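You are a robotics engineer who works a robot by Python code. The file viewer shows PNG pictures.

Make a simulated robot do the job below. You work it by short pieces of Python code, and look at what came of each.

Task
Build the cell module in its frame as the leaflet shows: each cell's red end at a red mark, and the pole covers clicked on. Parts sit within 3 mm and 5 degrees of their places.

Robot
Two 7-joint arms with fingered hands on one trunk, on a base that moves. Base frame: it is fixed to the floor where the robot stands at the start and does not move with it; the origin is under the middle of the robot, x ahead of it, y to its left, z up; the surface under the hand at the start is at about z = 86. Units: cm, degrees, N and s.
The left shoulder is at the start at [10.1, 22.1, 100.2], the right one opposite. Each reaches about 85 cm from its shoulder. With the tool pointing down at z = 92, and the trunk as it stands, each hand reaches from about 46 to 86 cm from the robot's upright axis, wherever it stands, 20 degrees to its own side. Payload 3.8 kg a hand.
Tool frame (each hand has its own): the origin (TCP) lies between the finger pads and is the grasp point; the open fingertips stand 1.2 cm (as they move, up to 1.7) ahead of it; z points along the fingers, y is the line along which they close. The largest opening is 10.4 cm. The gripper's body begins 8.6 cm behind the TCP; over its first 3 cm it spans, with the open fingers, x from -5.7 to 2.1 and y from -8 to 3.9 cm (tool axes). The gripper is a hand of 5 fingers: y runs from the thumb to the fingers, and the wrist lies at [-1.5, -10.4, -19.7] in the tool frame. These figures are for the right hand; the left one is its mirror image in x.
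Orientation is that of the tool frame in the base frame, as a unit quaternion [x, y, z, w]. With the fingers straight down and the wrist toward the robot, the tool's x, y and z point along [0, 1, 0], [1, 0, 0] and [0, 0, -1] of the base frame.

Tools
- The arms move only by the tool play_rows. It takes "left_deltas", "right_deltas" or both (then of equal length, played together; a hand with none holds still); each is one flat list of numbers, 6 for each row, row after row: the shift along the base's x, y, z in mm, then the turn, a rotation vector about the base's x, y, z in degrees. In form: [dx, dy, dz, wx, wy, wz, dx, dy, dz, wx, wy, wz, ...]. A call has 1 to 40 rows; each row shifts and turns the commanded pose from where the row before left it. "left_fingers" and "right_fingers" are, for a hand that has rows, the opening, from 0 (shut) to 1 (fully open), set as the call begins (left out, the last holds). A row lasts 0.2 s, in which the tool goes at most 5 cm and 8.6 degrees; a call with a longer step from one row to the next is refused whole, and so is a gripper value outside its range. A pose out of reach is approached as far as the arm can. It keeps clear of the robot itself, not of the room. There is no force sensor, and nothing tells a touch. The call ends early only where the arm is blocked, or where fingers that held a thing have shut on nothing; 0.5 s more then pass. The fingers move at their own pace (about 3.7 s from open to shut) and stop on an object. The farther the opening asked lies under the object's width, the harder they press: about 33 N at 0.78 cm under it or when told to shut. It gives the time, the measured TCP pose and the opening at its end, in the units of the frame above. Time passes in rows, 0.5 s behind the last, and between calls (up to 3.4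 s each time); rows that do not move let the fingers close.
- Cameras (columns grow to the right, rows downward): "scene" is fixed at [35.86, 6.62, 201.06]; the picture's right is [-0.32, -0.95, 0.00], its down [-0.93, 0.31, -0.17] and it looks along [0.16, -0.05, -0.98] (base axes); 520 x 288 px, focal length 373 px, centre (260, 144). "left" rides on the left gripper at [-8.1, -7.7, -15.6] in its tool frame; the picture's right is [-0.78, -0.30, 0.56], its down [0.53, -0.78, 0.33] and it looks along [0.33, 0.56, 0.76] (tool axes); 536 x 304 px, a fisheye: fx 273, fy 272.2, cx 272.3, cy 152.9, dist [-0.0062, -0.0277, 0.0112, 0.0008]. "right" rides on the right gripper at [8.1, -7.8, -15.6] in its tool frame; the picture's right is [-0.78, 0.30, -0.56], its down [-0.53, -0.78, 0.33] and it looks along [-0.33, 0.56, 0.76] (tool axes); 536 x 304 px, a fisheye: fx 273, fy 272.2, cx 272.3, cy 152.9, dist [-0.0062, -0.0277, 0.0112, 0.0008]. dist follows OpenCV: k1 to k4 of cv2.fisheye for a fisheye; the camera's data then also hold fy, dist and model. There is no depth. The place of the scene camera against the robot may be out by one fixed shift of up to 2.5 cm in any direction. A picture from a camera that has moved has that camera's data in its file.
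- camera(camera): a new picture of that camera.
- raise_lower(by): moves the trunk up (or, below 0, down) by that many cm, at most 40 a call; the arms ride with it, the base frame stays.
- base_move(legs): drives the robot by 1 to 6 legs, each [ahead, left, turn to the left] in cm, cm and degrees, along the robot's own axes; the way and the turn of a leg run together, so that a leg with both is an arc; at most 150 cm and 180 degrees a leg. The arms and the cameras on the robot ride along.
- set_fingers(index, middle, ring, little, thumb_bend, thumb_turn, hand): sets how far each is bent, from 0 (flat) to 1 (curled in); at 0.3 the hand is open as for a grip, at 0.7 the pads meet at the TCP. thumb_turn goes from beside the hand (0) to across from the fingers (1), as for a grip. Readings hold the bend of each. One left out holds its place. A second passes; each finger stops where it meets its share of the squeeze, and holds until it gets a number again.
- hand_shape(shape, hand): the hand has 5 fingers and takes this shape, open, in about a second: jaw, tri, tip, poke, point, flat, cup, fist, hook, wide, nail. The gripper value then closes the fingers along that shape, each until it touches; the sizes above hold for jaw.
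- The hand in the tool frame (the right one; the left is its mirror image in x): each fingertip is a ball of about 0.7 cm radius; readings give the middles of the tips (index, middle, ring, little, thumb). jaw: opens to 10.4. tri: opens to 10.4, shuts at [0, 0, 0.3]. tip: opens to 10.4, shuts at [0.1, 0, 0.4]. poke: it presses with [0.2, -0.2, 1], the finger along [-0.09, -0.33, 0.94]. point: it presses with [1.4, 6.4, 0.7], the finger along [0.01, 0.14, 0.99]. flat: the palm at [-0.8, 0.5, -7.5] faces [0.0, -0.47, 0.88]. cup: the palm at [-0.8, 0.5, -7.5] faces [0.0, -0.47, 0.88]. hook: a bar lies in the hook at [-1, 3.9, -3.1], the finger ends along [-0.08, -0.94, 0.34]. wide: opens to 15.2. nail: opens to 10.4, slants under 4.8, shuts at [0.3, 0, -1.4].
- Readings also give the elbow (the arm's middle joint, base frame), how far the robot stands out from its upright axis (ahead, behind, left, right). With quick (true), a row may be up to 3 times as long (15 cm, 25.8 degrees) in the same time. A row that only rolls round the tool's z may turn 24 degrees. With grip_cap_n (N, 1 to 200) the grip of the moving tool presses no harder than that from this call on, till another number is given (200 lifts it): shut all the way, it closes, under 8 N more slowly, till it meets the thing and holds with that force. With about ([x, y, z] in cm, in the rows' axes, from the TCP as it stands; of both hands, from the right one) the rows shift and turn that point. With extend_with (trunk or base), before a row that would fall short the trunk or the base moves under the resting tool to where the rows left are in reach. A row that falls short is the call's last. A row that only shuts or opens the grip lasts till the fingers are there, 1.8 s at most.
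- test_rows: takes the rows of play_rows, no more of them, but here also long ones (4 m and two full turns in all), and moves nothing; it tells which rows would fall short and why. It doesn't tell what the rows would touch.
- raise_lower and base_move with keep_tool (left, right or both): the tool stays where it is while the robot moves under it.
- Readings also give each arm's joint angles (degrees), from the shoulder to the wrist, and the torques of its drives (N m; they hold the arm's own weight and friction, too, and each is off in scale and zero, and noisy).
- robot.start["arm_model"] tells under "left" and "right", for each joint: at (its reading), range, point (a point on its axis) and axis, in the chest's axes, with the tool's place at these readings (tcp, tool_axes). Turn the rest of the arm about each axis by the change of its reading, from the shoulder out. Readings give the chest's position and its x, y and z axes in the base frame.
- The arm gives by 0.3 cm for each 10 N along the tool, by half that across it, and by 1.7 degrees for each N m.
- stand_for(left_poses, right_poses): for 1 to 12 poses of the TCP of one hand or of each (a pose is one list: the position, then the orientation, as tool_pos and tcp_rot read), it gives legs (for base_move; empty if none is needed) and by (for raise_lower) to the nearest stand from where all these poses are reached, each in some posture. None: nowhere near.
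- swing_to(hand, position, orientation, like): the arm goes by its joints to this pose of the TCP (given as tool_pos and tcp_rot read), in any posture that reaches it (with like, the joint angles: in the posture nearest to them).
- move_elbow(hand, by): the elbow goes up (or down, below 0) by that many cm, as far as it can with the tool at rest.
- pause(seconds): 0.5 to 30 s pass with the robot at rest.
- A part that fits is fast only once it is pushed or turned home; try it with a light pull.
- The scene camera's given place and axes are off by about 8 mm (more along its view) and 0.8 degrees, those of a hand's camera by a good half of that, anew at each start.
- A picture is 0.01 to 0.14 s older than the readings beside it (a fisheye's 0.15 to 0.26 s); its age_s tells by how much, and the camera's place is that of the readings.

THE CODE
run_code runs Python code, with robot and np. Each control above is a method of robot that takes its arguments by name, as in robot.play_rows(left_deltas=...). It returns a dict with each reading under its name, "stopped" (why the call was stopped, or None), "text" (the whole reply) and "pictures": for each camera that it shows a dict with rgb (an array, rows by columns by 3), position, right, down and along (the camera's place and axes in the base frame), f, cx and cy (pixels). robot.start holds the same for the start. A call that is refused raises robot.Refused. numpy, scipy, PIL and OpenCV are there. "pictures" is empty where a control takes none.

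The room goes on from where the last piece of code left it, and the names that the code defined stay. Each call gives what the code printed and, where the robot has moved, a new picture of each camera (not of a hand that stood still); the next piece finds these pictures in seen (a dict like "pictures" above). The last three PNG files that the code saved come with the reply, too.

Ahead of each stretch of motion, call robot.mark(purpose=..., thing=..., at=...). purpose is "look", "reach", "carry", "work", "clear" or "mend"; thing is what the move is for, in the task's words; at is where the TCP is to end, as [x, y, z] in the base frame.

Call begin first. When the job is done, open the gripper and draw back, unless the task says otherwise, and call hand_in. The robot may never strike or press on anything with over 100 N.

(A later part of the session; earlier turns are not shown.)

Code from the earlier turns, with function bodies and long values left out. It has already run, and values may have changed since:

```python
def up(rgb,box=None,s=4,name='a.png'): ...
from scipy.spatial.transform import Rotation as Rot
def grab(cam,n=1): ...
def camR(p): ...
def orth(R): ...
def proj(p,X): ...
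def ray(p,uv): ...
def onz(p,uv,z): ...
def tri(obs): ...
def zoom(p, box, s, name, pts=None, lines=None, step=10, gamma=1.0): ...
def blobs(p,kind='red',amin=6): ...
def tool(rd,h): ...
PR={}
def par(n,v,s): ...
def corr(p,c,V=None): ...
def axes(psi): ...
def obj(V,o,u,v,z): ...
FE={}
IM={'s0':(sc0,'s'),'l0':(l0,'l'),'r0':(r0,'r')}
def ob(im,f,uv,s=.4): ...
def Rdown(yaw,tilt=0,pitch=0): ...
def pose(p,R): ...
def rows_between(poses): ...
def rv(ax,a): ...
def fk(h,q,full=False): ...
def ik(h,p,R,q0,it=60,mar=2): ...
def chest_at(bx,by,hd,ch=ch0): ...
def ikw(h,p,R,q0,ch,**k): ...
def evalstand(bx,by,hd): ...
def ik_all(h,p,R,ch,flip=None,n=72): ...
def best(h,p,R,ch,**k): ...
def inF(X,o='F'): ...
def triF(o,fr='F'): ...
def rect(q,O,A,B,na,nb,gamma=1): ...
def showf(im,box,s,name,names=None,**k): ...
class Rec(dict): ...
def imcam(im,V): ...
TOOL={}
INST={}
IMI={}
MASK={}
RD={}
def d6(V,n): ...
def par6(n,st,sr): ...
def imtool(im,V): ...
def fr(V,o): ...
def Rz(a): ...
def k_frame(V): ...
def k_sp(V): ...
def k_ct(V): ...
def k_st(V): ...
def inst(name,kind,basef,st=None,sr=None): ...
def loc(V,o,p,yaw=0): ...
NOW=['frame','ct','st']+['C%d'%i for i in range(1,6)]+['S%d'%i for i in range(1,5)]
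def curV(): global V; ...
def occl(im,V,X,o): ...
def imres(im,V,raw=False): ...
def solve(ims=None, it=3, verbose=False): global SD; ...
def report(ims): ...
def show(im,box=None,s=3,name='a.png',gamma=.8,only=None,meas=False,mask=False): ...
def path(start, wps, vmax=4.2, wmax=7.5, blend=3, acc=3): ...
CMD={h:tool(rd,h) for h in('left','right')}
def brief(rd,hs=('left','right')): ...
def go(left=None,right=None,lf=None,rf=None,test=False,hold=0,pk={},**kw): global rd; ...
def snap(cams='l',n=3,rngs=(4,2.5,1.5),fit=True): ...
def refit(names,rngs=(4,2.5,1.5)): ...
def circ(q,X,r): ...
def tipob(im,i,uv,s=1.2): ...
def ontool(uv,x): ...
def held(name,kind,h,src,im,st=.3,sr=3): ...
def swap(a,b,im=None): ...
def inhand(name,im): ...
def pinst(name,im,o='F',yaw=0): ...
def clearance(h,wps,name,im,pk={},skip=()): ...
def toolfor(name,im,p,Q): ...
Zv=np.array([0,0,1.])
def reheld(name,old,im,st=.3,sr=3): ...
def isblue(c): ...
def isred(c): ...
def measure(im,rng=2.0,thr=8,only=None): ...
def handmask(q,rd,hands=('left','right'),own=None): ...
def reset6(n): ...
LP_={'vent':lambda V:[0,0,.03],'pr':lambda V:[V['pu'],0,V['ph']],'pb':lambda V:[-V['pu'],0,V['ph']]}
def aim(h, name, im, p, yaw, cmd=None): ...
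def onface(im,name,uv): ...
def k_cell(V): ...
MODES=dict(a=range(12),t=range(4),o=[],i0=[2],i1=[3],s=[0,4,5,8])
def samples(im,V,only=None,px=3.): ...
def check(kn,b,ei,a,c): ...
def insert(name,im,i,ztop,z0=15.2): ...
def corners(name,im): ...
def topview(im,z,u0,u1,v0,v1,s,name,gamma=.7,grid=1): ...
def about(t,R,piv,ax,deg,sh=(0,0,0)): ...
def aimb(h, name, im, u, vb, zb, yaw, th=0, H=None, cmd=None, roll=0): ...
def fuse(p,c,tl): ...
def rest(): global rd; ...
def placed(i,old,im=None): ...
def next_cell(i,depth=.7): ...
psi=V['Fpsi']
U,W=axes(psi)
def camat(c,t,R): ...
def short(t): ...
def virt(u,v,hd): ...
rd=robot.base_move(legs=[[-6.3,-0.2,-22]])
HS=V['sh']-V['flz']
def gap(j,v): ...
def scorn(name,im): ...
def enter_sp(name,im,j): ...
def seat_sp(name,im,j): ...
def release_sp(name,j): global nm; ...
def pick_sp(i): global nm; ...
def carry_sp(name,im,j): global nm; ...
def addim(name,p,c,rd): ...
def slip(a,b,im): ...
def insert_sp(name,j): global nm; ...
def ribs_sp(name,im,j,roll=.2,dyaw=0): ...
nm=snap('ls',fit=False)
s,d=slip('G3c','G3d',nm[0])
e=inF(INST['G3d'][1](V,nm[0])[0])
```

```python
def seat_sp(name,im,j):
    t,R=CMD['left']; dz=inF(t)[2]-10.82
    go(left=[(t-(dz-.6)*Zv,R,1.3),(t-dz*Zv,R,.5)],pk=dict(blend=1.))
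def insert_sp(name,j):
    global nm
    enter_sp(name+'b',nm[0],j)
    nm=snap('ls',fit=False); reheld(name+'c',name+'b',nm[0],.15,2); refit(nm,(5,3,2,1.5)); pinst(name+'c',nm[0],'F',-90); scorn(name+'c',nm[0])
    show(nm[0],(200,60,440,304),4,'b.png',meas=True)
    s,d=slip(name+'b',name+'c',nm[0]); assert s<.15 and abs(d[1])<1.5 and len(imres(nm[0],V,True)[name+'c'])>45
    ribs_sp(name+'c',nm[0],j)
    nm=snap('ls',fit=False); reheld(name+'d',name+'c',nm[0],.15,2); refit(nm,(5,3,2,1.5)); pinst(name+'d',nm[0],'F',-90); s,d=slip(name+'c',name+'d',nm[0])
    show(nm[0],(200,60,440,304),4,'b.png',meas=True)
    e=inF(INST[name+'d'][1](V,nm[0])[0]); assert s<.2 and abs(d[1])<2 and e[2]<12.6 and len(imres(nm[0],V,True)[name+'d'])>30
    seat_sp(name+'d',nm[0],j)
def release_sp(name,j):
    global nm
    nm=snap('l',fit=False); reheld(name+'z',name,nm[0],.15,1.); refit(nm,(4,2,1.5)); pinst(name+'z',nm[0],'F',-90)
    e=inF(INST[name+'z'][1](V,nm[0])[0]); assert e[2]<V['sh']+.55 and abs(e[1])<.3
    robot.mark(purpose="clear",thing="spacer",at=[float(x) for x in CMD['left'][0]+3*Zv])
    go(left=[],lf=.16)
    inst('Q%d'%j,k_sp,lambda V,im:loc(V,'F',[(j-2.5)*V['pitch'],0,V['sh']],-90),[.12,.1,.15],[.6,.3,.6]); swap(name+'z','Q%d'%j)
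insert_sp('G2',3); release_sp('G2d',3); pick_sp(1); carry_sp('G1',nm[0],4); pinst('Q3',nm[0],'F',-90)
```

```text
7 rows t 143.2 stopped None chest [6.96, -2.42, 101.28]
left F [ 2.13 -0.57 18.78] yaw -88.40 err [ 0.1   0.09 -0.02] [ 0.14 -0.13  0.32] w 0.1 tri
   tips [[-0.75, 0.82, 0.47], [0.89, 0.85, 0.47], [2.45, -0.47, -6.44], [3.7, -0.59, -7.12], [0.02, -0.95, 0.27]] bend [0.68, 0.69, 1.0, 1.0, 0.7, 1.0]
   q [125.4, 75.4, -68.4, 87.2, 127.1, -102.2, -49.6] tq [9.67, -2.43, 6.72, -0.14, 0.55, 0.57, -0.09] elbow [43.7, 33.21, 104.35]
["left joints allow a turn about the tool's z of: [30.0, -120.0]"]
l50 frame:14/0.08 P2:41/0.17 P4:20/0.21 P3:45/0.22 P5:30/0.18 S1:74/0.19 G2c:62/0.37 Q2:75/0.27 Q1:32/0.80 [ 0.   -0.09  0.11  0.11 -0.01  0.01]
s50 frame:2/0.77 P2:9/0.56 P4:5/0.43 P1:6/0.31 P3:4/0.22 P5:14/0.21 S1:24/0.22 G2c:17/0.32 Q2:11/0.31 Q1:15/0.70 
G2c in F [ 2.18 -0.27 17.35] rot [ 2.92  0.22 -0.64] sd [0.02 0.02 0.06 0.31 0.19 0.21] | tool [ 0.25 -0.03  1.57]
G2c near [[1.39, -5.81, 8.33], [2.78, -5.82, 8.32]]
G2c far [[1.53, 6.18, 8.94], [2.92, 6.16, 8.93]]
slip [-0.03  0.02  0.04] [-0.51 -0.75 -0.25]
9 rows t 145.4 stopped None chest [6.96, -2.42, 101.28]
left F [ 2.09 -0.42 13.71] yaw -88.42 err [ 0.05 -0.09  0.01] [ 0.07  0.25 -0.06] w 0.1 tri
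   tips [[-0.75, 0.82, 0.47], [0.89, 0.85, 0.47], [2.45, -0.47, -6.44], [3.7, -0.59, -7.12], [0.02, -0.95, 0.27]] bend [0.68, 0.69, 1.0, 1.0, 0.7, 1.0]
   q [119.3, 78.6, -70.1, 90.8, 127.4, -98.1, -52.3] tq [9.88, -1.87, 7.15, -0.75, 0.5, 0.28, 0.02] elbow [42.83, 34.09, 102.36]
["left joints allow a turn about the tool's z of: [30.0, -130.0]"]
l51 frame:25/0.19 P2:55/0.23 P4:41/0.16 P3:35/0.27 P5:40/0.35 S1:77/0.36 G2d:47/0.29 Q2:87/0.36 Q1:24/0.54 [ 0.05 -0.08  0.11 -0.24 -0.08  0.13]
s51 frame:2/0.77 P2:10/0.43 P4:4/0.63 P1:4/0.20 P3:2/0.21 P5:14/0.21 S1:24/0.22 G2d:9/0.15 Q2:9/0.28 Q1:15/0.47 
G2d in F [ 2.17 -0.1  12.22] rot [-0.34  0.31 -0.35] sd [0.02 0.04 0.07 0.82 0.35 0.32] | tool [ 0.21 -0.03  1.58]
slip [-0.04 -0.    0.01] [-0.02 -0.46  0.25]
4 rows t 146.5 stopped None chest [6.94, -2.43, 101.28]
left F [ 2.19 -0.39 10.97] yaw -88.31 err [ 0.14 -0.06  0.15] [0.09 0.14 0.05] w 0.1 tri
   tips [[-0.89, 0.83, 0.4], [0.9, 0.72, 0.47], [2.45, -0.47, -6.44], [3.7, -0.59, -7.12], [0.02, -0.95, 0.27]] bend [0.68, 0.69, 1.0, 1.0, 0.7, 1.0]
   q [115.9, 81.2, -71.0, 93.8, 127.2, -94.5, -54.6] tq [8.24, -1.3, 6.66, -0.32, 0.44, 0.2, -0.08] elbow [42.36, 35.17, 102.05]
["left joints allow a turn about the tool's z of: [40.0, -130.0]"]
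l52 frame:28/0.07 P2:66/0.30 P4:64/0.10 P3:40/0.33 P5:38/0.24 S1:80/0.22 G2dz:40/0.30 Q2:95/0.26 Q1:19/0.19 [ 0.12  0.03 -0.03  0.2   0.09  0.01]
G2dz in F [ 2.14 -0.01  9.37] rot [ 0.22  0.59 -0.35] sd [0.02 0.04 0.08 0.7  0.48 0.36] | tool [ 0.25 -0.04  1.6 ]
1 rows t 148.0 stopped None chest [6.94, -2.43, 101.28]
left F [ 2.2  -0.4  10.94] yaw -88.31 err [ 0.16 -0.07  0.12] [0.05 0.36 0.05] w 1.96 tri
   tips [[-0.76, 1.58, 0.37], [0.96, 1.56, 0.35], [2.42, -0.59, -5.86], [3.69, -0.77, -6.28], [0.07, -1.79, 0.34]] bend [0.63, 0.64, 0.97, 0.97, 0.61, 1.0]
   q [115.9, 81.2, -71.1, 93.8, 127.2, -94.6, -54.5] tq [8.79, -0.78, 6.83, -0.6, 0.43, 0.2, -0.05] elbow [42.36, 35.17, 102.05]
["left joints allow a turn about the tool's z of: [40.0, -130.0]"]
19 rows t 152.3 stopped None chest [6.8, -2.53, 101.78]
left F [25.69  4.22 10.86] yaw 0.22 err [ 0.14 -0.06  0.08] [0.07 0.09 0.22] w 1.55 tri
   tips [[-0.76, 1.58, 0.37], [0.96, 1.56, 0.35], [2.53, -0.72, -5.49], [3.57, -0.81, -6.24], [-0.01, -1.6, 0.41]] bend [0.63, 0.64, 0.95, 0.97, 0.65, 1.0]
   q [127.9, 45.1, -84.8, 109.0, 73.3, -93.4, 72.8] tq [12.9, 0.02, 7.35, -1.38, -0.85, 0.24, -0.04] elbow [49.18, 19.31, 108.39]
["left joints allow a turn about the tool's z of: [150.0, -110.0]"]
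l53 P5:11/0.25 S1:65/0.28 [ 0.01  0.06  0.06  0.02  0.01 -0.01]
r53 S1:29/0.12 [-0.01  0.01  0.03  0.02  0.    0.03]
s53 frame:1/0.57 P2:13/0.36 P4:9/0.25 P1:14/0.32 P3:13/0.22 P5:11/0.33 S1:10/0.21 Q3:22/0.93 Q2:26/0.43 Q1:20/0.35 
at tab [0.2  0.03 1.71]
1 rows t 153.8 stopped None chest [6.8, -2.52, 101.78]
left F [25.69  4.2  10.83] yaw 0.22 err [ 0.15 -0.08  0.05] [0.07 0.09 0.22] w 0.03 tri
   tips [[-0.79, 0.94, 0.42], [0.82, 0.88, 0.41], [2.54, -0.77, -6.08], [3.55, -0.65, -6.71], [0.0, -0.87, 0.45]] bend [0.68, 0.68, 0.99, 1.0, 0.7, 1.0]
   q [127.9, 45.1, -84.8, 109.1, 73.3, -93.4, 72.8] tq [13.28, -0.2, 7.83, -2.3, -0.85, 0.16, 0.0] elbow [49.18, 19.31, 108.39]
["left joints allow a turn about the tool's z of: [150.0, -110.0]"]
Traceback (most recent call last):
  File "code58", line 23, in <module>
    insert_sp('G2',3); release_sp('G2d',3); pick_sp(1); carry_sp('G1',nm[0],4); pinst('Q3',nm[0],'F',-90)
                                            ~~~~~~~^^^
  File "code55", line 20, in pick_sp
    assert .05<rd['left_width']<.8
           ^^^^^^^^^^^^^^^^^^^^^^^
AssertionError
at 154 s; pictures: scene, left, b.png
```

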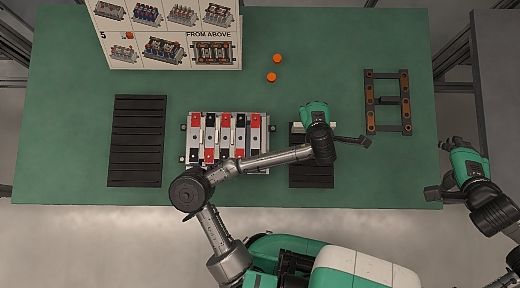

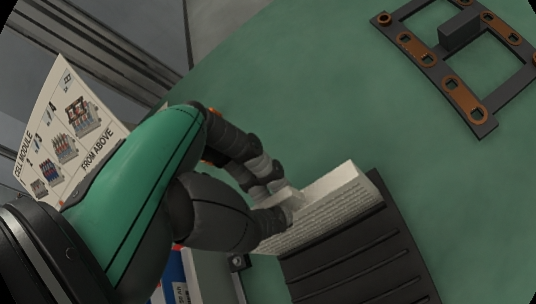

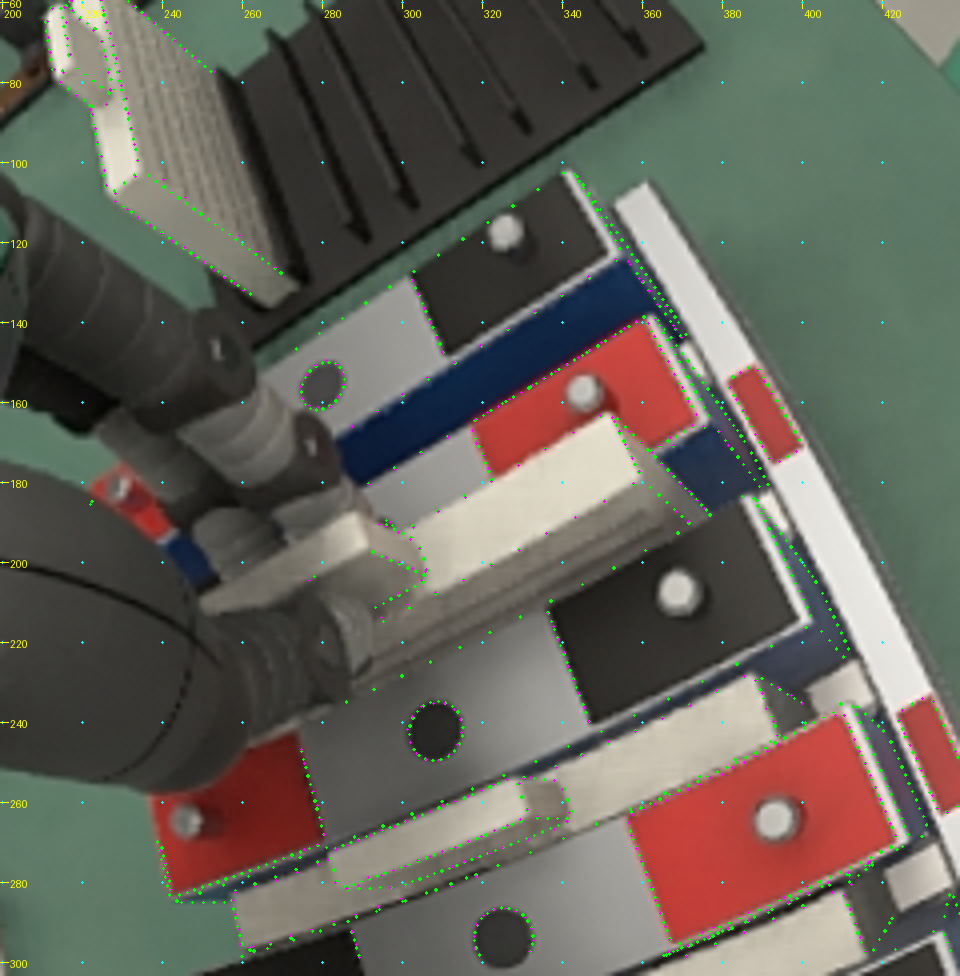

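```python
nm=snap('lr',fit=False); held('G1',k_sp,'left','S1',nm[0],.15,1.5); refit(nm); pinst('G1',nm[0],'S')
carry_sp('G1',nm[0],4); pinst('Q3',nm[0],'F',-90)
```

```text
l54 P5:10/0.17 G1:49/0.15 [ 0.01  0.01  0.05  0.01 -0.01 -0.01]
r54 G1:25/0.14 [-0.   -0.    0.01  0.    0.    0.  ]
G1 in S [0.05 7.33 9.27] rot [-0.64 -0.11  0.56] sd [0.02 0.03 0.07 0.39 0.25 0.23] | tool [0.21 0.08 1.59]
clear st:-0.7 st:-0.7 st:0.2 st:2.0 st:4.7 st:7.3 frame:7.4 P5:6.3 P5:5.4 P5:4.6 P5:3.8 P5:3.1 P5:2.7 P5:2.5 P5:2.4 P5:2.4 P5:2.5 P5:2.0 P5:1.9 P5:1.6 P5:1.1 P5:0.8 P5:0.8
23 rows t 158.8 stopped None chest [6.84, -2.53, 101.45]
left F [ 6.58 -0.51 20.94] yaw -90.34 err [0.25 0.01 0.03] [-0.07  0.07  0.26] w 0.03 tri
   tips [[-0.79, 0.94, 0.42], [0.82, 0.88, 0.41], [2.47, -0.36, -6.62], [3.69, -0.57, -7.08], [0.0, -0.87, 0.45]] bend [0.68, 0.68, 1.0, 1.0, 0.7, 1.0]
   q [123.8, 68.6, -63.4, 87.0, 125.4, -102.5, -44.5] tq [11.15, -2.51, 6.49, -0.37, 0.4, 0.47, -0.1] elbow [45.47, 30.56, 104.99]
["left joints allow a turn about the tool's z of: [30.0, -140.0]"]
l55 frame:11/0.11 P2:9/0.09 P4:51/0.14 P3:34/0.29 P5:4/0.10 G1b:83/0.23 Q3:68/0.26 Q2:39/0.40 [ 0.    0.04 -0.16 -0.06  0.03 -0.07]
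s55 frame:1/0.36 P2:8/0.26 P4:9/0.25 P3:5/0.14 P5:3/0.10 G1b:20/0.38 Q3:16/0.83 Q2:19/0.38 
G1b in F [ 6.66 -0.21 19.29] rot [ 3.37 -1.14  0.93] sd [0.02 0.03 0.06 0.17 0.15 0.15] | tool [0.2  0.1  1.58]
G1b near [[6.24, -5.7, 10.21], [7.63, -5.68, 10.24]]
G1b far [[6.04, 6.28, 10.92], [7.43, 6.3, 10.95]]
gap [5.66 7.18] [5.72 7.14]
Q3 in F [ 2.09 -0.1   9.17] rot [0.09 0.32 0.04] sd [0.03 0.02 0.07 0.32 0.26 0.17] | tool [-0.42 -4.81 11.52]
at 159 s; pictures: scene, left, a.png
```

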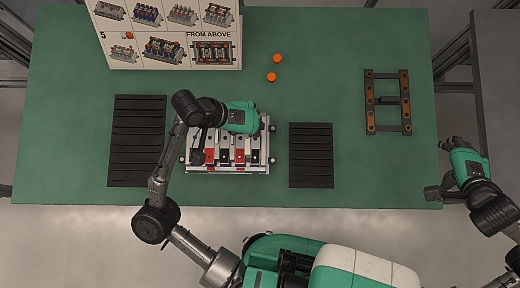

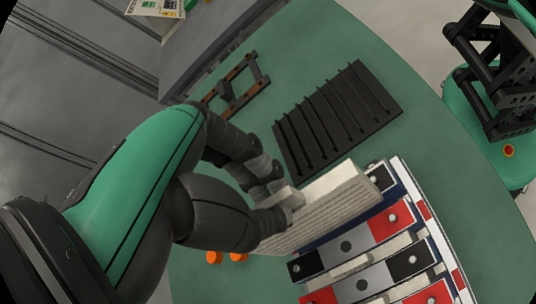

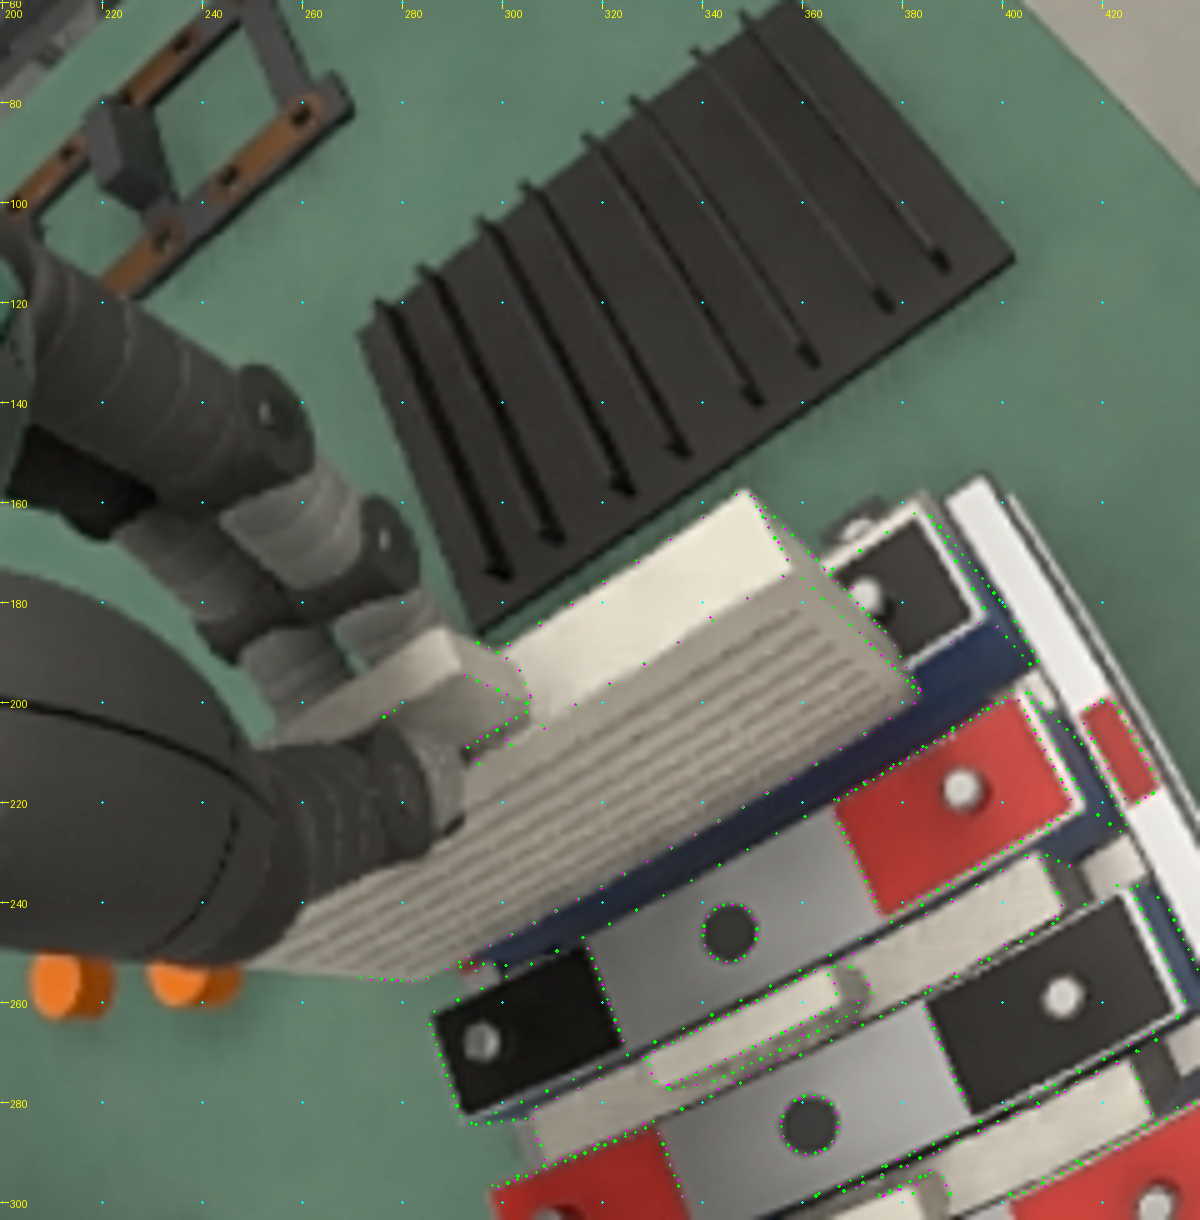

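```python
go(left=[(*aimb('left','G1b',nm[0],gap(4,0).mean(),.15,10.3,-90,4,H=HS),.3)],pk=dict(blend=.8,wmax=1.8),hold=1)
nm=snap('ls',fit=False); reheld('G0b','G1b',nm[0],.15,2); refit(nm,(5,3,2,1.5)); pinst('G0b',nm[0],'F',-90); scorn('G0b',nm[0])
def enter_sp(name,im,j):
    a,b=gap(j,-6).mean(),gap(j,6).mean(); u=(a+b)/2; yaw=-90-np.degrees((b-a)/12)
    seq=[(.15,10.15,4,.2),(.15,9.6,4,.3),(.2,8.7,3.5,.4)]
    go(left=[(*aimb('left',name,im,u,vb,zb,yaw,th,H=HS),s) for vb,zb,th,s in seq],pk=dict(blend=1.,wmax=1.8))
insert_sp('G0',4)
```

```text
4 rows t 159.7 stopped None chest [6.85, -2.53, 101.45]
left F [ 6.16 -0.76 20.71] yaw -91.13 err [0.05 0.01 0.09] [ 0.07 -0.01  0.38] w 0.03 tri
   tips [[-0.79, 0.94, 0.42], [0.82, 0.88, 0.41], [2.47, -0.36, -6.62], [3.69, -0.57, -7.08], [0.0, -0.87, 0.45]] bend [0.68, 0.68, 1.0, 1.0, 0.7, 1.0]
   q [123.7, 69.1, -63.3, 88.1, 125.0, -103.0, -45.2] tq [10.98, -2.7, 6.34, -0.34, 0.35, 0.51, -0.05] elbow [45.46, 30.61, 104.89]
["left joints allow a turn about the tool's z of: [30.0, -140.0]"]
l56 frame:12/0.17 P2:13/0.16 P4:49/0.17 P3:34/0.29 P5:2/0.24 G0b:83/0.24 Q3:66/0.18 Q2:49/0.36 [-0.01 -0.13 -0.05 -0.17  0.04 -0.11]
s56 frame:1/0.36 P2:8/0.27 P4:7/0.51 P3:5/0.14 P5:3/0.11 G0b:22/0.39 Q3:15/1.14 Q2:18/0.34 Q1:1/1.32 
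G0b in F [ 6.48 -0.42 19.11] rot [ 4.08 -0.23  0.01] sd [0.02 0.03 0.06 0.17 0.15 0.15] | tool [0.19 0.08 1.53]
G0b near [[5.82, -5.79, 9.98], [7.21, -5.79, 9.98]]
G0b far [[5.82, 6.18, 10.83], [7.21, 6.18, 10.83]]
7 rows t 161.3 stopped None chest [6.85, -2.54, 101.45]
left F [ 6.23 -0.68 19.05] yaw -91.13 err [ 0.16 -0.01  0.12] [-0.17 -0.26  0.42] w 0.13 tri
   tips [[-0.79, 0.94, 0.42], [0.82, 0.88, 0.41], [2.47, -0.36, -6.62], [3.69, -0.57, -7.08], [0.03, -0.84, 0.31]] bend [0.68, 0.68, 1.0, 1.0, 0.7, 1.0]
   q [121.5, 70.7, -63.6, 90.0, 125.1, -101.3, -46.0] tq [10.14, -2.0, 6.84, -0.64, 0.34, 0.61, -0.08] elbow [45.06, 31.4, 104.02]
["left joints allow a turn about the tool's z of: [30.0, -140.0]"]
l57 frame:14/0.19 P2:10/0.12 P4:43/0.18 P3:36/0.27 P5:2/0.21 G0c:61/0.26 Q3:69/0.27 Q2:46/0.29 [-0.    0.01 -0.07  0.03 -0.05 -0.03]
s57 frame:2/0.79 P2:7/0.36 P4:7/0.40 P3:5/0.13 P5:2/0.09 G0c:17/0.20 Q3:14/0.91 Q2:16/0.34 
G0c in F [ 6.35 -0.35 17.44] rot [ 3.37  0.66 -0.87] sd [0.02 0.03 0.06 0.34 0.18 0.21] | tool [0.22 0.1  1.54]
G0c near [[5.47, -5.82, 8.38], [6.86, -5.84, 8.37]]
G0c far [[5.66, 6.16, 9.09], [7.05, 6.14, 9.07]]
slip [0.03 0.02 0.01] [-0.64  0.05 -1.  ]
9 rows t 163.6 stopped None chest [6.85, -2.52, 101.45]
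left F [ 6.24 -0.35 13.61] yaw -90.62 err [ 0.08 -0.1  -0.12] [-0.01 -0.11  0.06] w 0.13 tri
   tips [[-0.79, 0.94, 0.42], [0.82, 0.88, 0.41], [2.47, -0.36, -6.62], [3.69, -0.57, -7.08], [0.03, -0.84, 0.31]] bend [0.68, 0.68, 1.0, 1.0, 0.7, 1.0]
   q [114.6, 74.1, -65.0, 93.5, 125.5, -96.4, -48.5] tq [10.86, -1.01, 7.58, -0.52, 0.5, 0.4, -0.11] elbow [44.42, 32.83, 102.75]
["left joints allow a turn about the tool's z of: [40.0, -170.0]"]
l58 frame:25/0.12 P2:5/0.07 P4:70/0.30 P3:36/0.23 P5:13/0.29 G0d:44/0.29 Q3:78/0.28 Q2:27/0.31 [-0.01 -0.04 -0.07 -0.03  0.09 -0.05]
s58 frame:1/0.35 P2:5/0.18 P4:6/0.49 P3:4/0.13 P5:2/0.08 G0d:11/0.53 Q3:14/0.73 Q2:16/0.56 
G0d in F [ 6.37 -0.05 12.06] rot [-0.12  0.93 -0.13] sd [0.02 0.04 0.07 0.78 0.32 0.33] | tool [0.22 0.07 1.57]
slip [-0.   -0.03  0.03] [-0.71 -0.24  0.32]
4 rows t 164.5 stopped None chest [6.84, -2.53, 101.45]
left F [ 6.27 -0.14 10.93] yaw -90.62 err [0.11 0.11 0.11] [ 0.11 -0.09  0.06] w 0.16 tri
   tips [[-0.79, 0.94, 0.42], [0.82, 0.88, 0.41], [2.47, -0.36, -6.62], [3.69, -0.57, -7.08], [0.03, -0.84, 0.31]] bend [0.68, 0.68, 1.0, 1.0, 0.7, 1.0]
   q [111.2, 76.5, -65.7, 96.3, 125.1, -92.9, -50.6] tq [8.65, -0.06, 6.43, 0.09, 0.22, 0.46, -0.12] elbow [43.77, 33.27, 101.65]
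["left joints allow a turn about the tool's z of: [40.0, -220.0]"]
at 165 s; pictures: scene, left, b.png
```

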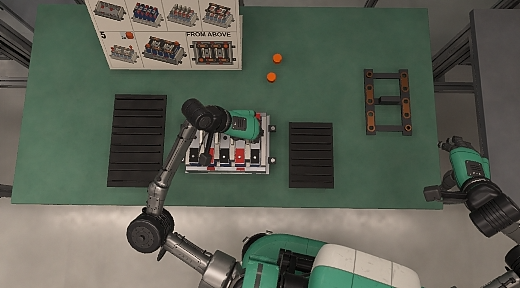

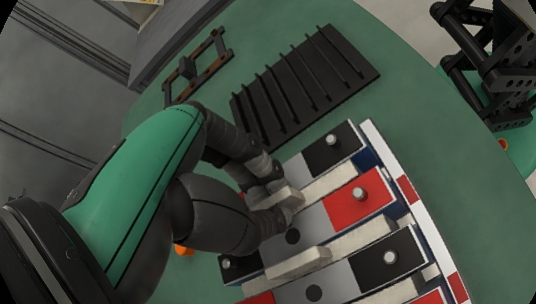

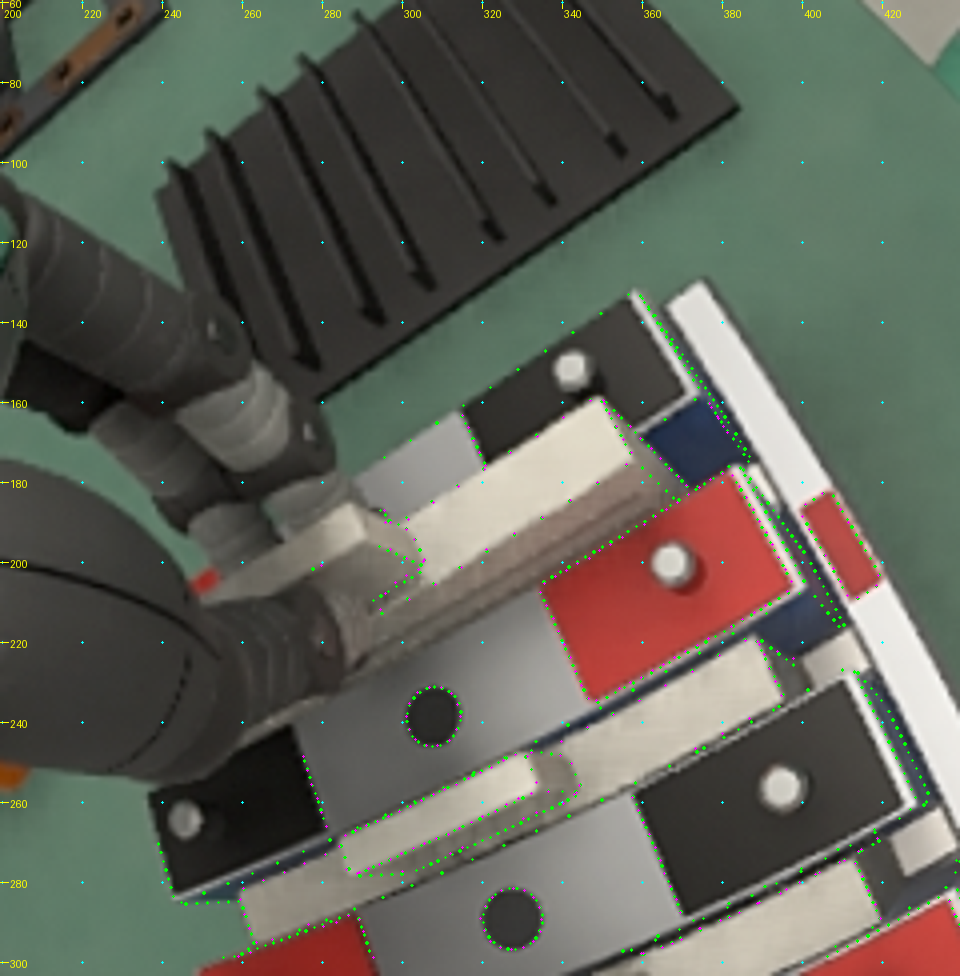

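```python
zoom(IM['r41'][0],(140,45,255,175),10,'a.png',gamma=.6)
zoom(IM['l54'][0],(360,0,536,150),9,'b.png',gamma=.6)
zoom(IM['l29'][0],(240,0,420,100),8,'c.png',gamma=.8)
```

```text
at 165 s; pictures: a.png, b.png, c.png
```

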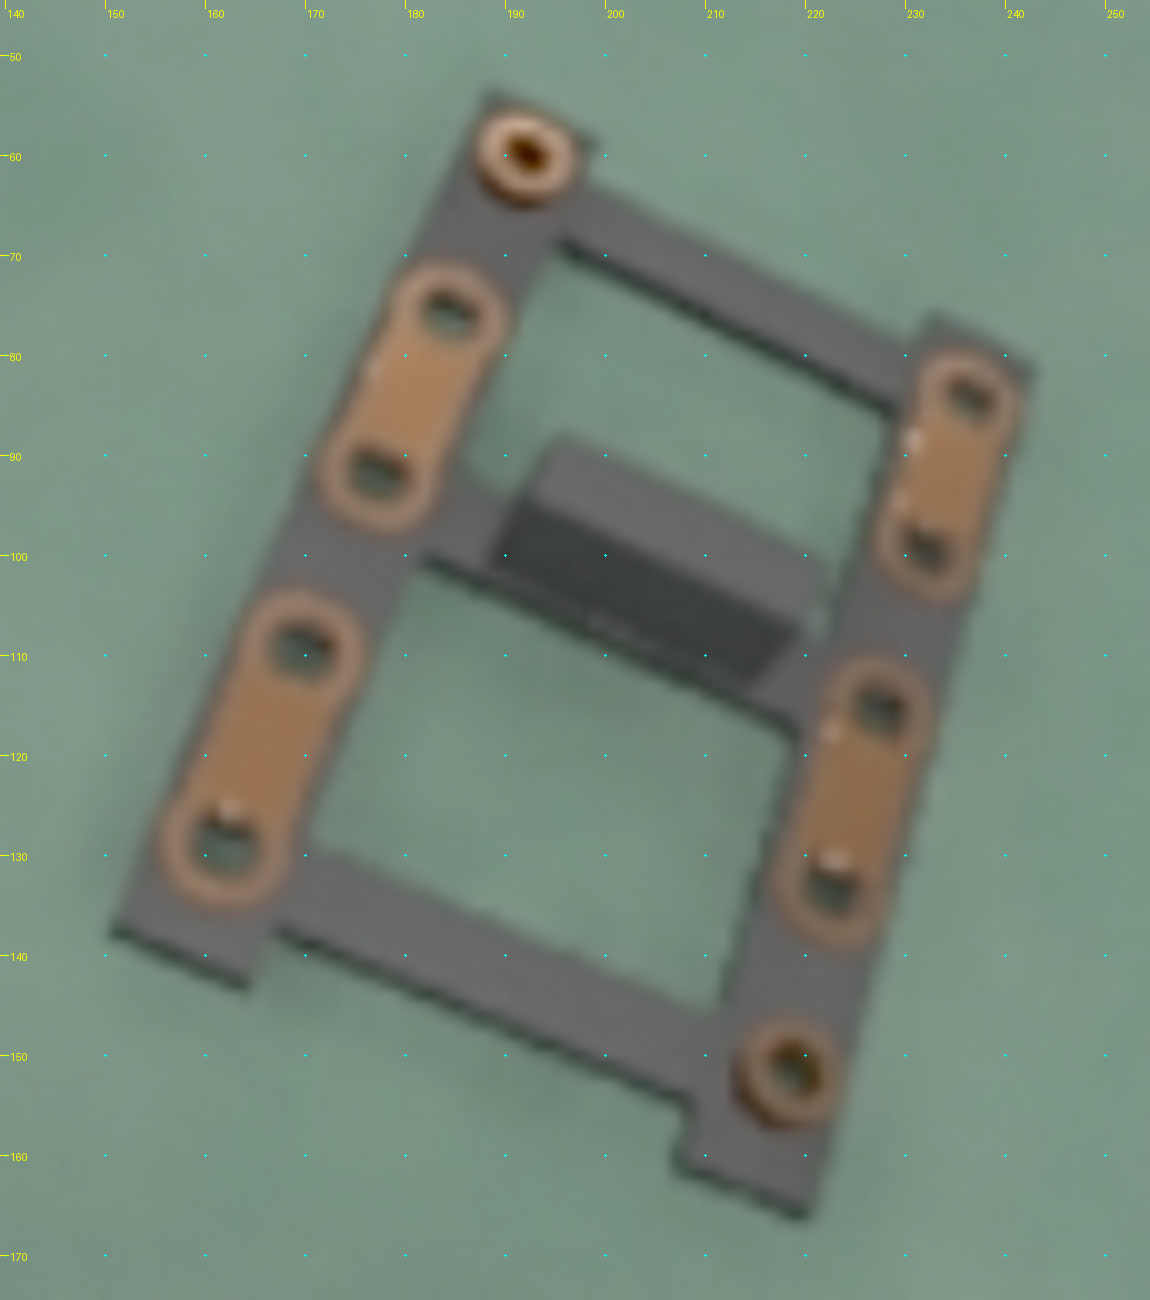

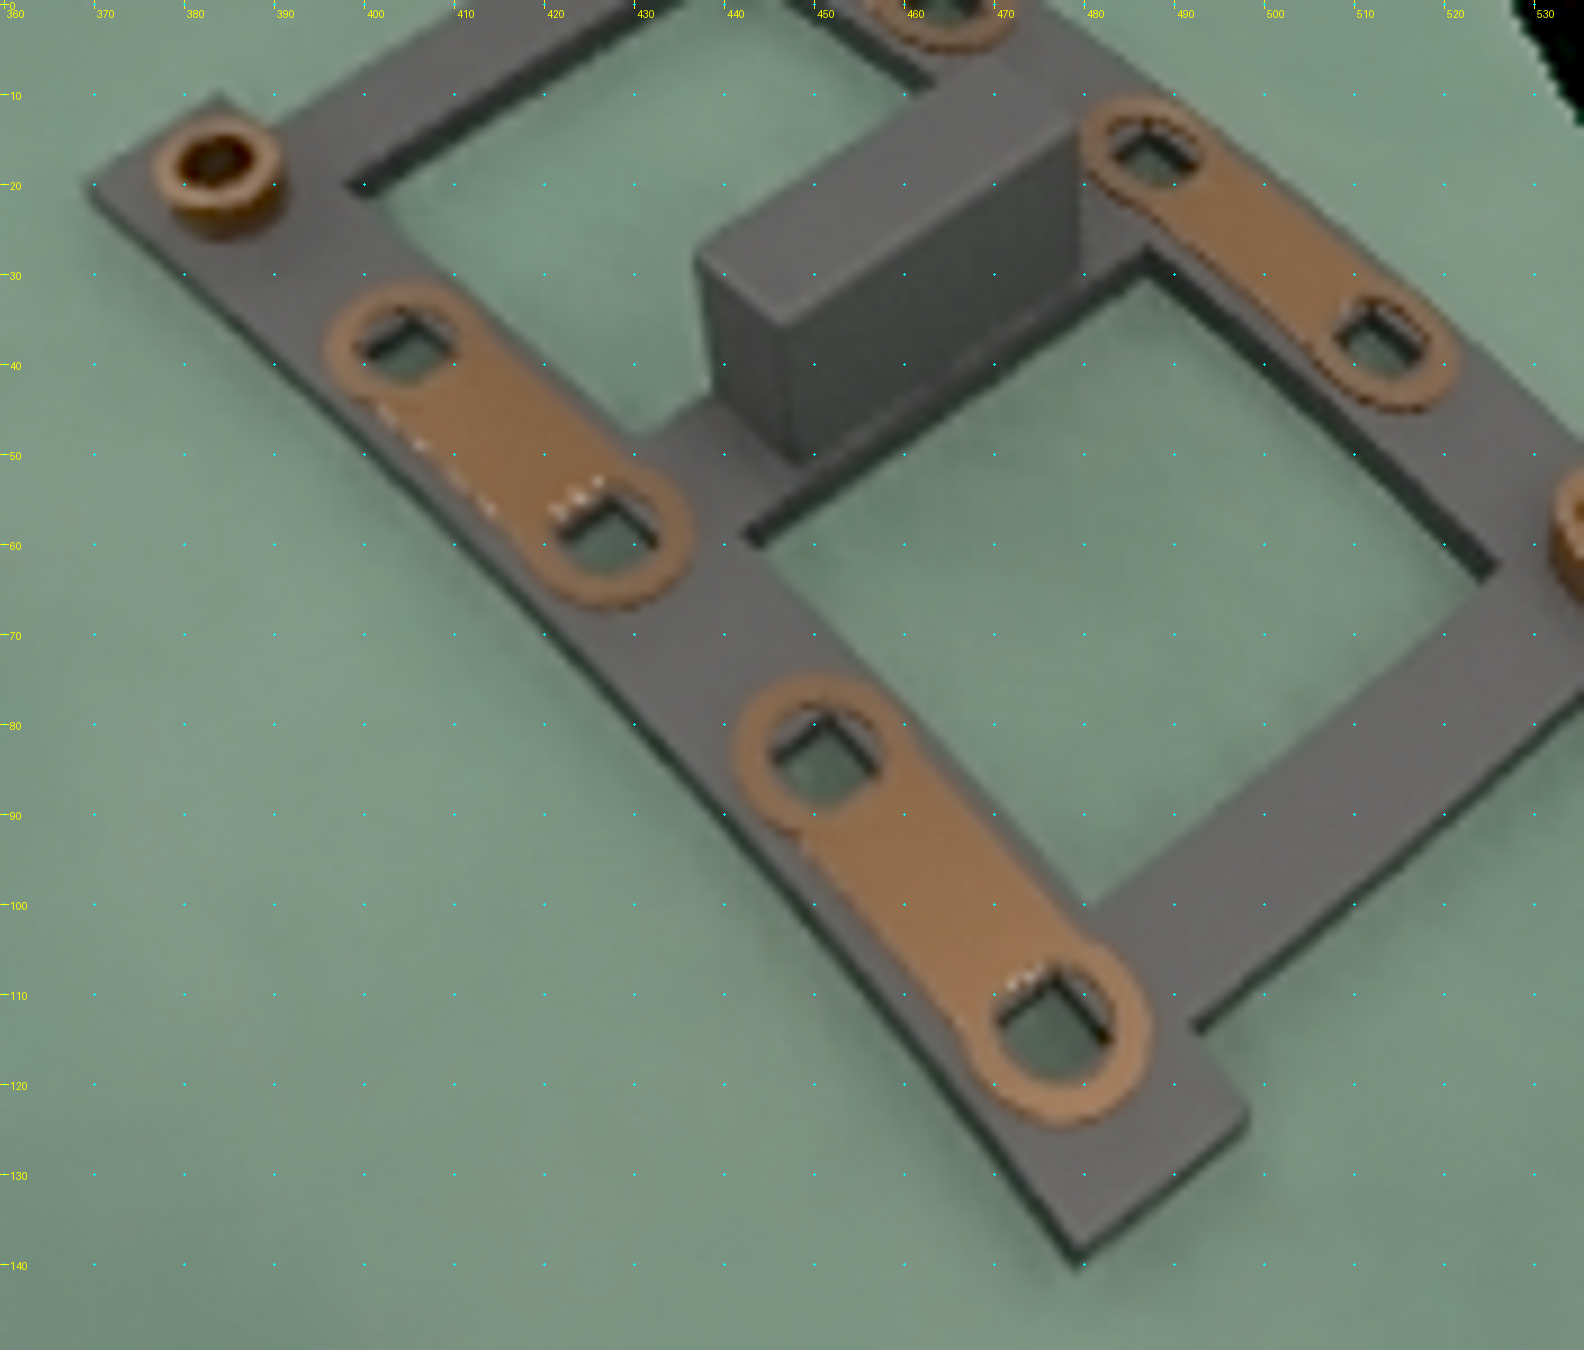

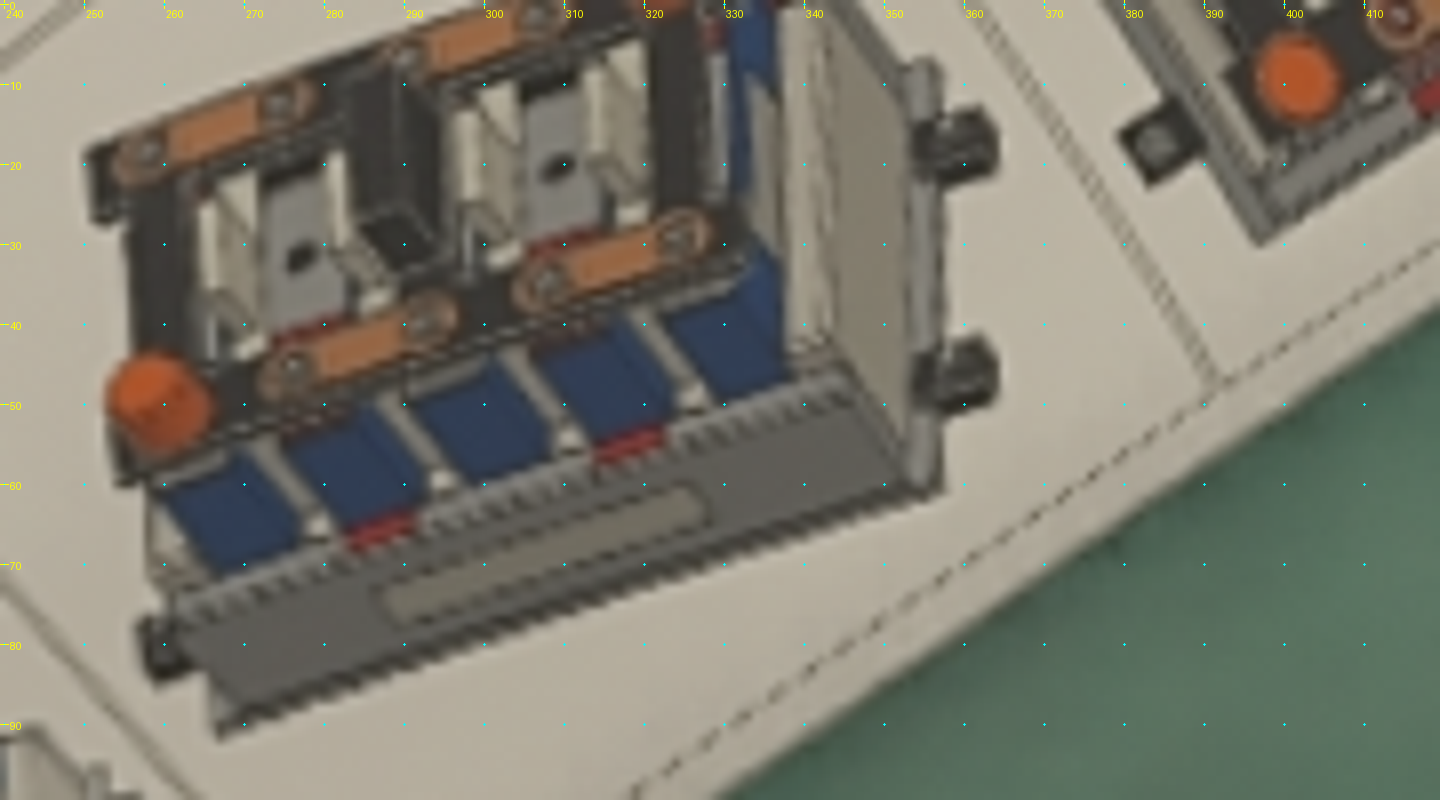

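```python
for n,v,s in (('Bx',58,2),('By',-43.3,2),('Bpsi',-20,3),('brw',1.4,.2),('brl',10.6,.3),('bt',.4,.15),('bcw',1.0,.2),('btl',3,.3),('btw',.8,.2),('bth',3.0,.5),('brr',1.15,.1),('brz',.55,.15),
              ('bsr',1.05,.1),('bsi',.62,.1),('bsz',1.3,.3),('bx0',5.6,.03),('bp0',4.3,.02),('kr',1.42,.1)): par(n,v,s)
def k_bus(V):
    B={}; x0=V['bx0']; p=V['bp0']
    for s in (-1,1):
        B['r%d'%s]=([s*x0-V['brw'],-V['brl'],0],[s*x0+V['brw'],V['brl'],V['bt']],'a')
        for k in range(-2,3):
            c=np.array([s*x0,k*p,0.])
            if k==-2*s:
                for n,r in (('so',V['bsr']),('si',V['bsi'])): B[n+'%d'%s]=(c+[-r,-r,V['bsz']],c+[r,r,V['bsz']],'c')
                B['sb%d'%s]=(c+[-.85,-.85,0],c+[.85,.85,V['bsz']-.05],'o')
            else: r=V['brr']; B['g%d%d'%(s,k)]=(c+[-r,-r,V['brz']],c+[r,r,V['brz']],'c')
    for k in (-2,0,2): B['c%d'%k]=([-x0+V['brw']-.1,k*p-V['bcw'],0],[x0-V['brw']+.1,k*p+V['bcw'],V['bt']],'x')
    B['t']=([-V['btl'],-V['btw'],V['bt']],[V['btl'],V['btw'],V['bth']],'a')
    return B
MODES['x']=[0,1]
def k_cap(V):
    r=V['kr']; return {'top':([-r,-r,0],[r,r,0],'c'),'o':([-1.1,-1.1,-V['caph']],[1.1,1.1,-.1],'o')}
def iscop(c): return (c[...,0]>1.35*c[...,2]+4)&(c[...,0]>1.12*c[...,1])&(c[...,0]<2.6*c[...,1])&(c[...,1]>1.12*c[...,2])
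def isor(c): return (c[...,0]>1.5*c[...,1])&(c[...,1]>1.6*c[...,2])&(c[...,0]>150)
def isdark(c): return c.max()<95 and abs(c[0]-c[1])<12
def check(kn,b,ei,a,c):
    if kn=='k_cell':
        if b=='b': return isblue(a)!=isblue(c) or (isblue(a) and 4<=ei<8)
        if b=='lab': return isblue(a)!=isblue(c)
        if b=='red': return isred(a)!=isred(c)
    if kn=='k_frame': return isred(a)!=isred(c)
    if kn=='k_bus':
        if b[0]=='g': return iscop(a)!=iscop(c)
        if b[0]=='s': return iscop(a) or iscop(c)
        return (isdark(a) or isdark(c)) and not (iscop(a) or iscop(c))
    if kn=='k_cap': return isor(a) or isor(c)
    return True
curV()
inst('B',k_bus,lambda V,im:fr(V,'B'))
for c in 'AB': inst('K'+c,k_cap,lambda V,im,c=c:(FE['cap'+c](V),fr(V,'F')[1]))
NOW+=['B','KA','KB']
for s in (-1,1):
    for k in range(-2,3): LP_['h%d%d'%(s,k)]=lambda V,s=s,k=k:[s*V['bx0'],k*V['bp0'],V['bsz'] if k==-2*s else V['brz']]
    for k in (-1,1): LP_['bt%d%d'%(s,k)]=lambda V,s=s,k=k:[s*V['btl'],k*V['btw'],V['bth']]
for im,k,uv in (('r41','h-12',(192.2,59.8)),('r41','h-1-2',(162,128.8)),('r41','h1-2',(218.8,151.1)),('r41','h12',(236.4,84)),('r41','bt-1-1',(192,94.2)),('r41','bt1-1',(220,107.3)),
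    ('l54','h-12',(383.5,17.3)),('l54','h-1-2',(477,113.5)),('l54','h-10',(427,58.3)),('l54','h10',(487.6,16.2)),('l54','bt-1-1',(446.3,35.6)),('l54','bt-11',(436.6,27.6)),('l54','bt1-1',(479.5,12.6)),
    ('s41','h-12',(369.1,73.7)),('s41','h1-2',(407.8,127.2)),('s41','h-1-2',(370.6,127.2)),('s41','h12',(403.5,74.9))): ob(im,('B',k),uv,.6)
sel=['l0','r0','s0','l1','r1','r7','l18','l19','l30','l34','r34','l35','r41','s41','l42','l48','l49','l54','l55','l58','s58']
for im in sel: IMI[im]+=['B','KA','KB']
solve(sel,it=2)
for rng in (2.5,1.5):
    for im in sel: measure(im,rng,6,only=['B','KA','KB'])
    solve(sel,it=2)
print({n:(round(V[n],2),round(SD[n],2)) for n in ('Bx','By','Bpsi','Fpsi','brw','brl','bt','bcw','btl','btw','bth','brr','brz','bsr','bsi','bsz','bx0','bp0','kr','caph','tz','ch','flz','sh','ph','capAx','capAy','capBx','capBy')})
report(['l54','r41','s41','l55','l1','r1'])
show('l54',(360,0,536,150),7,'a.png',meas=True); show('r41',(140,45,255,175),8,'b.png',meas=True); show('r1',(140,50,210,100),14,'c.png',meas=True)
```

```text
{'Bx': (np.float64(58.1), np.float64(0.03)), 'By': (np.float64(-43.5), np.float64(0.04)), 'Bpsi': (np.float64(-20.02), np.float64(0.05)), 'Fpsi': (np.float64(-20.01), np.float64(0.04)), 'brw': (np.float64(1.54), np.float64(0.0)), 'brl': (np.float64(10.93), np.float64(0.01)), 'bt': (np.float64(0.05), np.float64(0.01)), 'bcw': (np.float64(1.12), np.float64(0.01)), 'btl': (np.float64(2.92), np.float64(0.01)), 'btw': (np.float64(0.86), np.float64(0.01)), 'bth': (np.float64(3.24), np.float64(0.02)), 'brr': (np.float64(1.18), np.float64(0.0)), 'brz': (np.float64(0.61), np.float64(0.01)), 'bsr': (np.float64(0.9), np.float64(0.01)), 'bsi': (np.float64(0.57), np.float64(0.01)), 'bsz': (np.float64(1.21), np.float64(0.02)), 'bx0': (np.float64(5.59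), np.float64(0.01)), 'bp0': (np.float64(4.31), np.float64(0.0)), 'kr': (np.float64(1.38), np.float64(0.01)), 'caph': (np.float64(1.68), np.float64(0.04)), 'tz': (np.float64(86.01), np.float64(0.04)), 'ch': (np.float64(9.53), np.float64(0.03)), 'flz': (np.float64(0.49), np.float64(0.03)), 'sh': (np.float64(9.22), np.float64(0.02)), 'ph': (np.float64(1.1), np.float64(0.03)), 'capAx': (np.float64(77.42), np.float64(0.04)), 'capAy': (np.float64(-11.58), np.float64(0.03)), 'capBx': (np.float64(82.77), np.float64(0.05)), 'capBy': (np.float64(-15.42), np.float64(0.03))}
l54 pts:14/0.40 P5:10/0.17 G1:49/0.15 B:296/0.44 [ 0.05  0.1  -0.01  0.01 -0.02 -0.01]
r41 pts:12/0.35 frame:1/0.11 S1:72/0.16 S2:40/0.19 S3:41/0.16 B:295/0.38 KA:12/0.12 [ 0.03 -0.    0.03  0.09  0.12 -0.01]
s41 pts:8/0.12 frame:2/0.71 P2:15/0.49 P4:11/0.28 P1:14/0.34 P3:14/0.25 P5:13/0.25 S1:26/0.24 S2:13/0.18 S3:8/0.34 Q1:20/0.36 B:139/0.26 KA:8/0.08 KB:8/0.28 
l55 frame:11/0.10 P2:9/0.13 P4:51/0.16 P3:34/0.29 P5:4/0.14 G1b:83/0.23 Q3:68/0.24 Q2:39/0.33 B:140/0.34 [-0.01  0.04 -0.15  0.   -0.02 -0.06]
l1 frame:87/0.21 C1:35/0.33 C2:54/0.24 C3:32/0.24 C4:18/0.26 C5:2/0.47 S1:66/0.13 S2:57/0.12 S3:39/0.13 S4:23/0.07 B:50/0.28 KA:12/0.15 KB:12/0.24 [-0.03  0.07 -0.   -0.08 -0.05 -0.07]
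r1 frame:54/0.24 C1:1/0.01 C2:2/0.22 S1:78/0.15 S2:77/0.16 S3:81/0.29 S4:81/0.26 B:122/0.17 KA:14/0.08 KB:12/0.12 [-0.21  0.04  0.1   0.   -0.03 -0.02]
at 165 s; pictures: a.png, b.png, c.png
```

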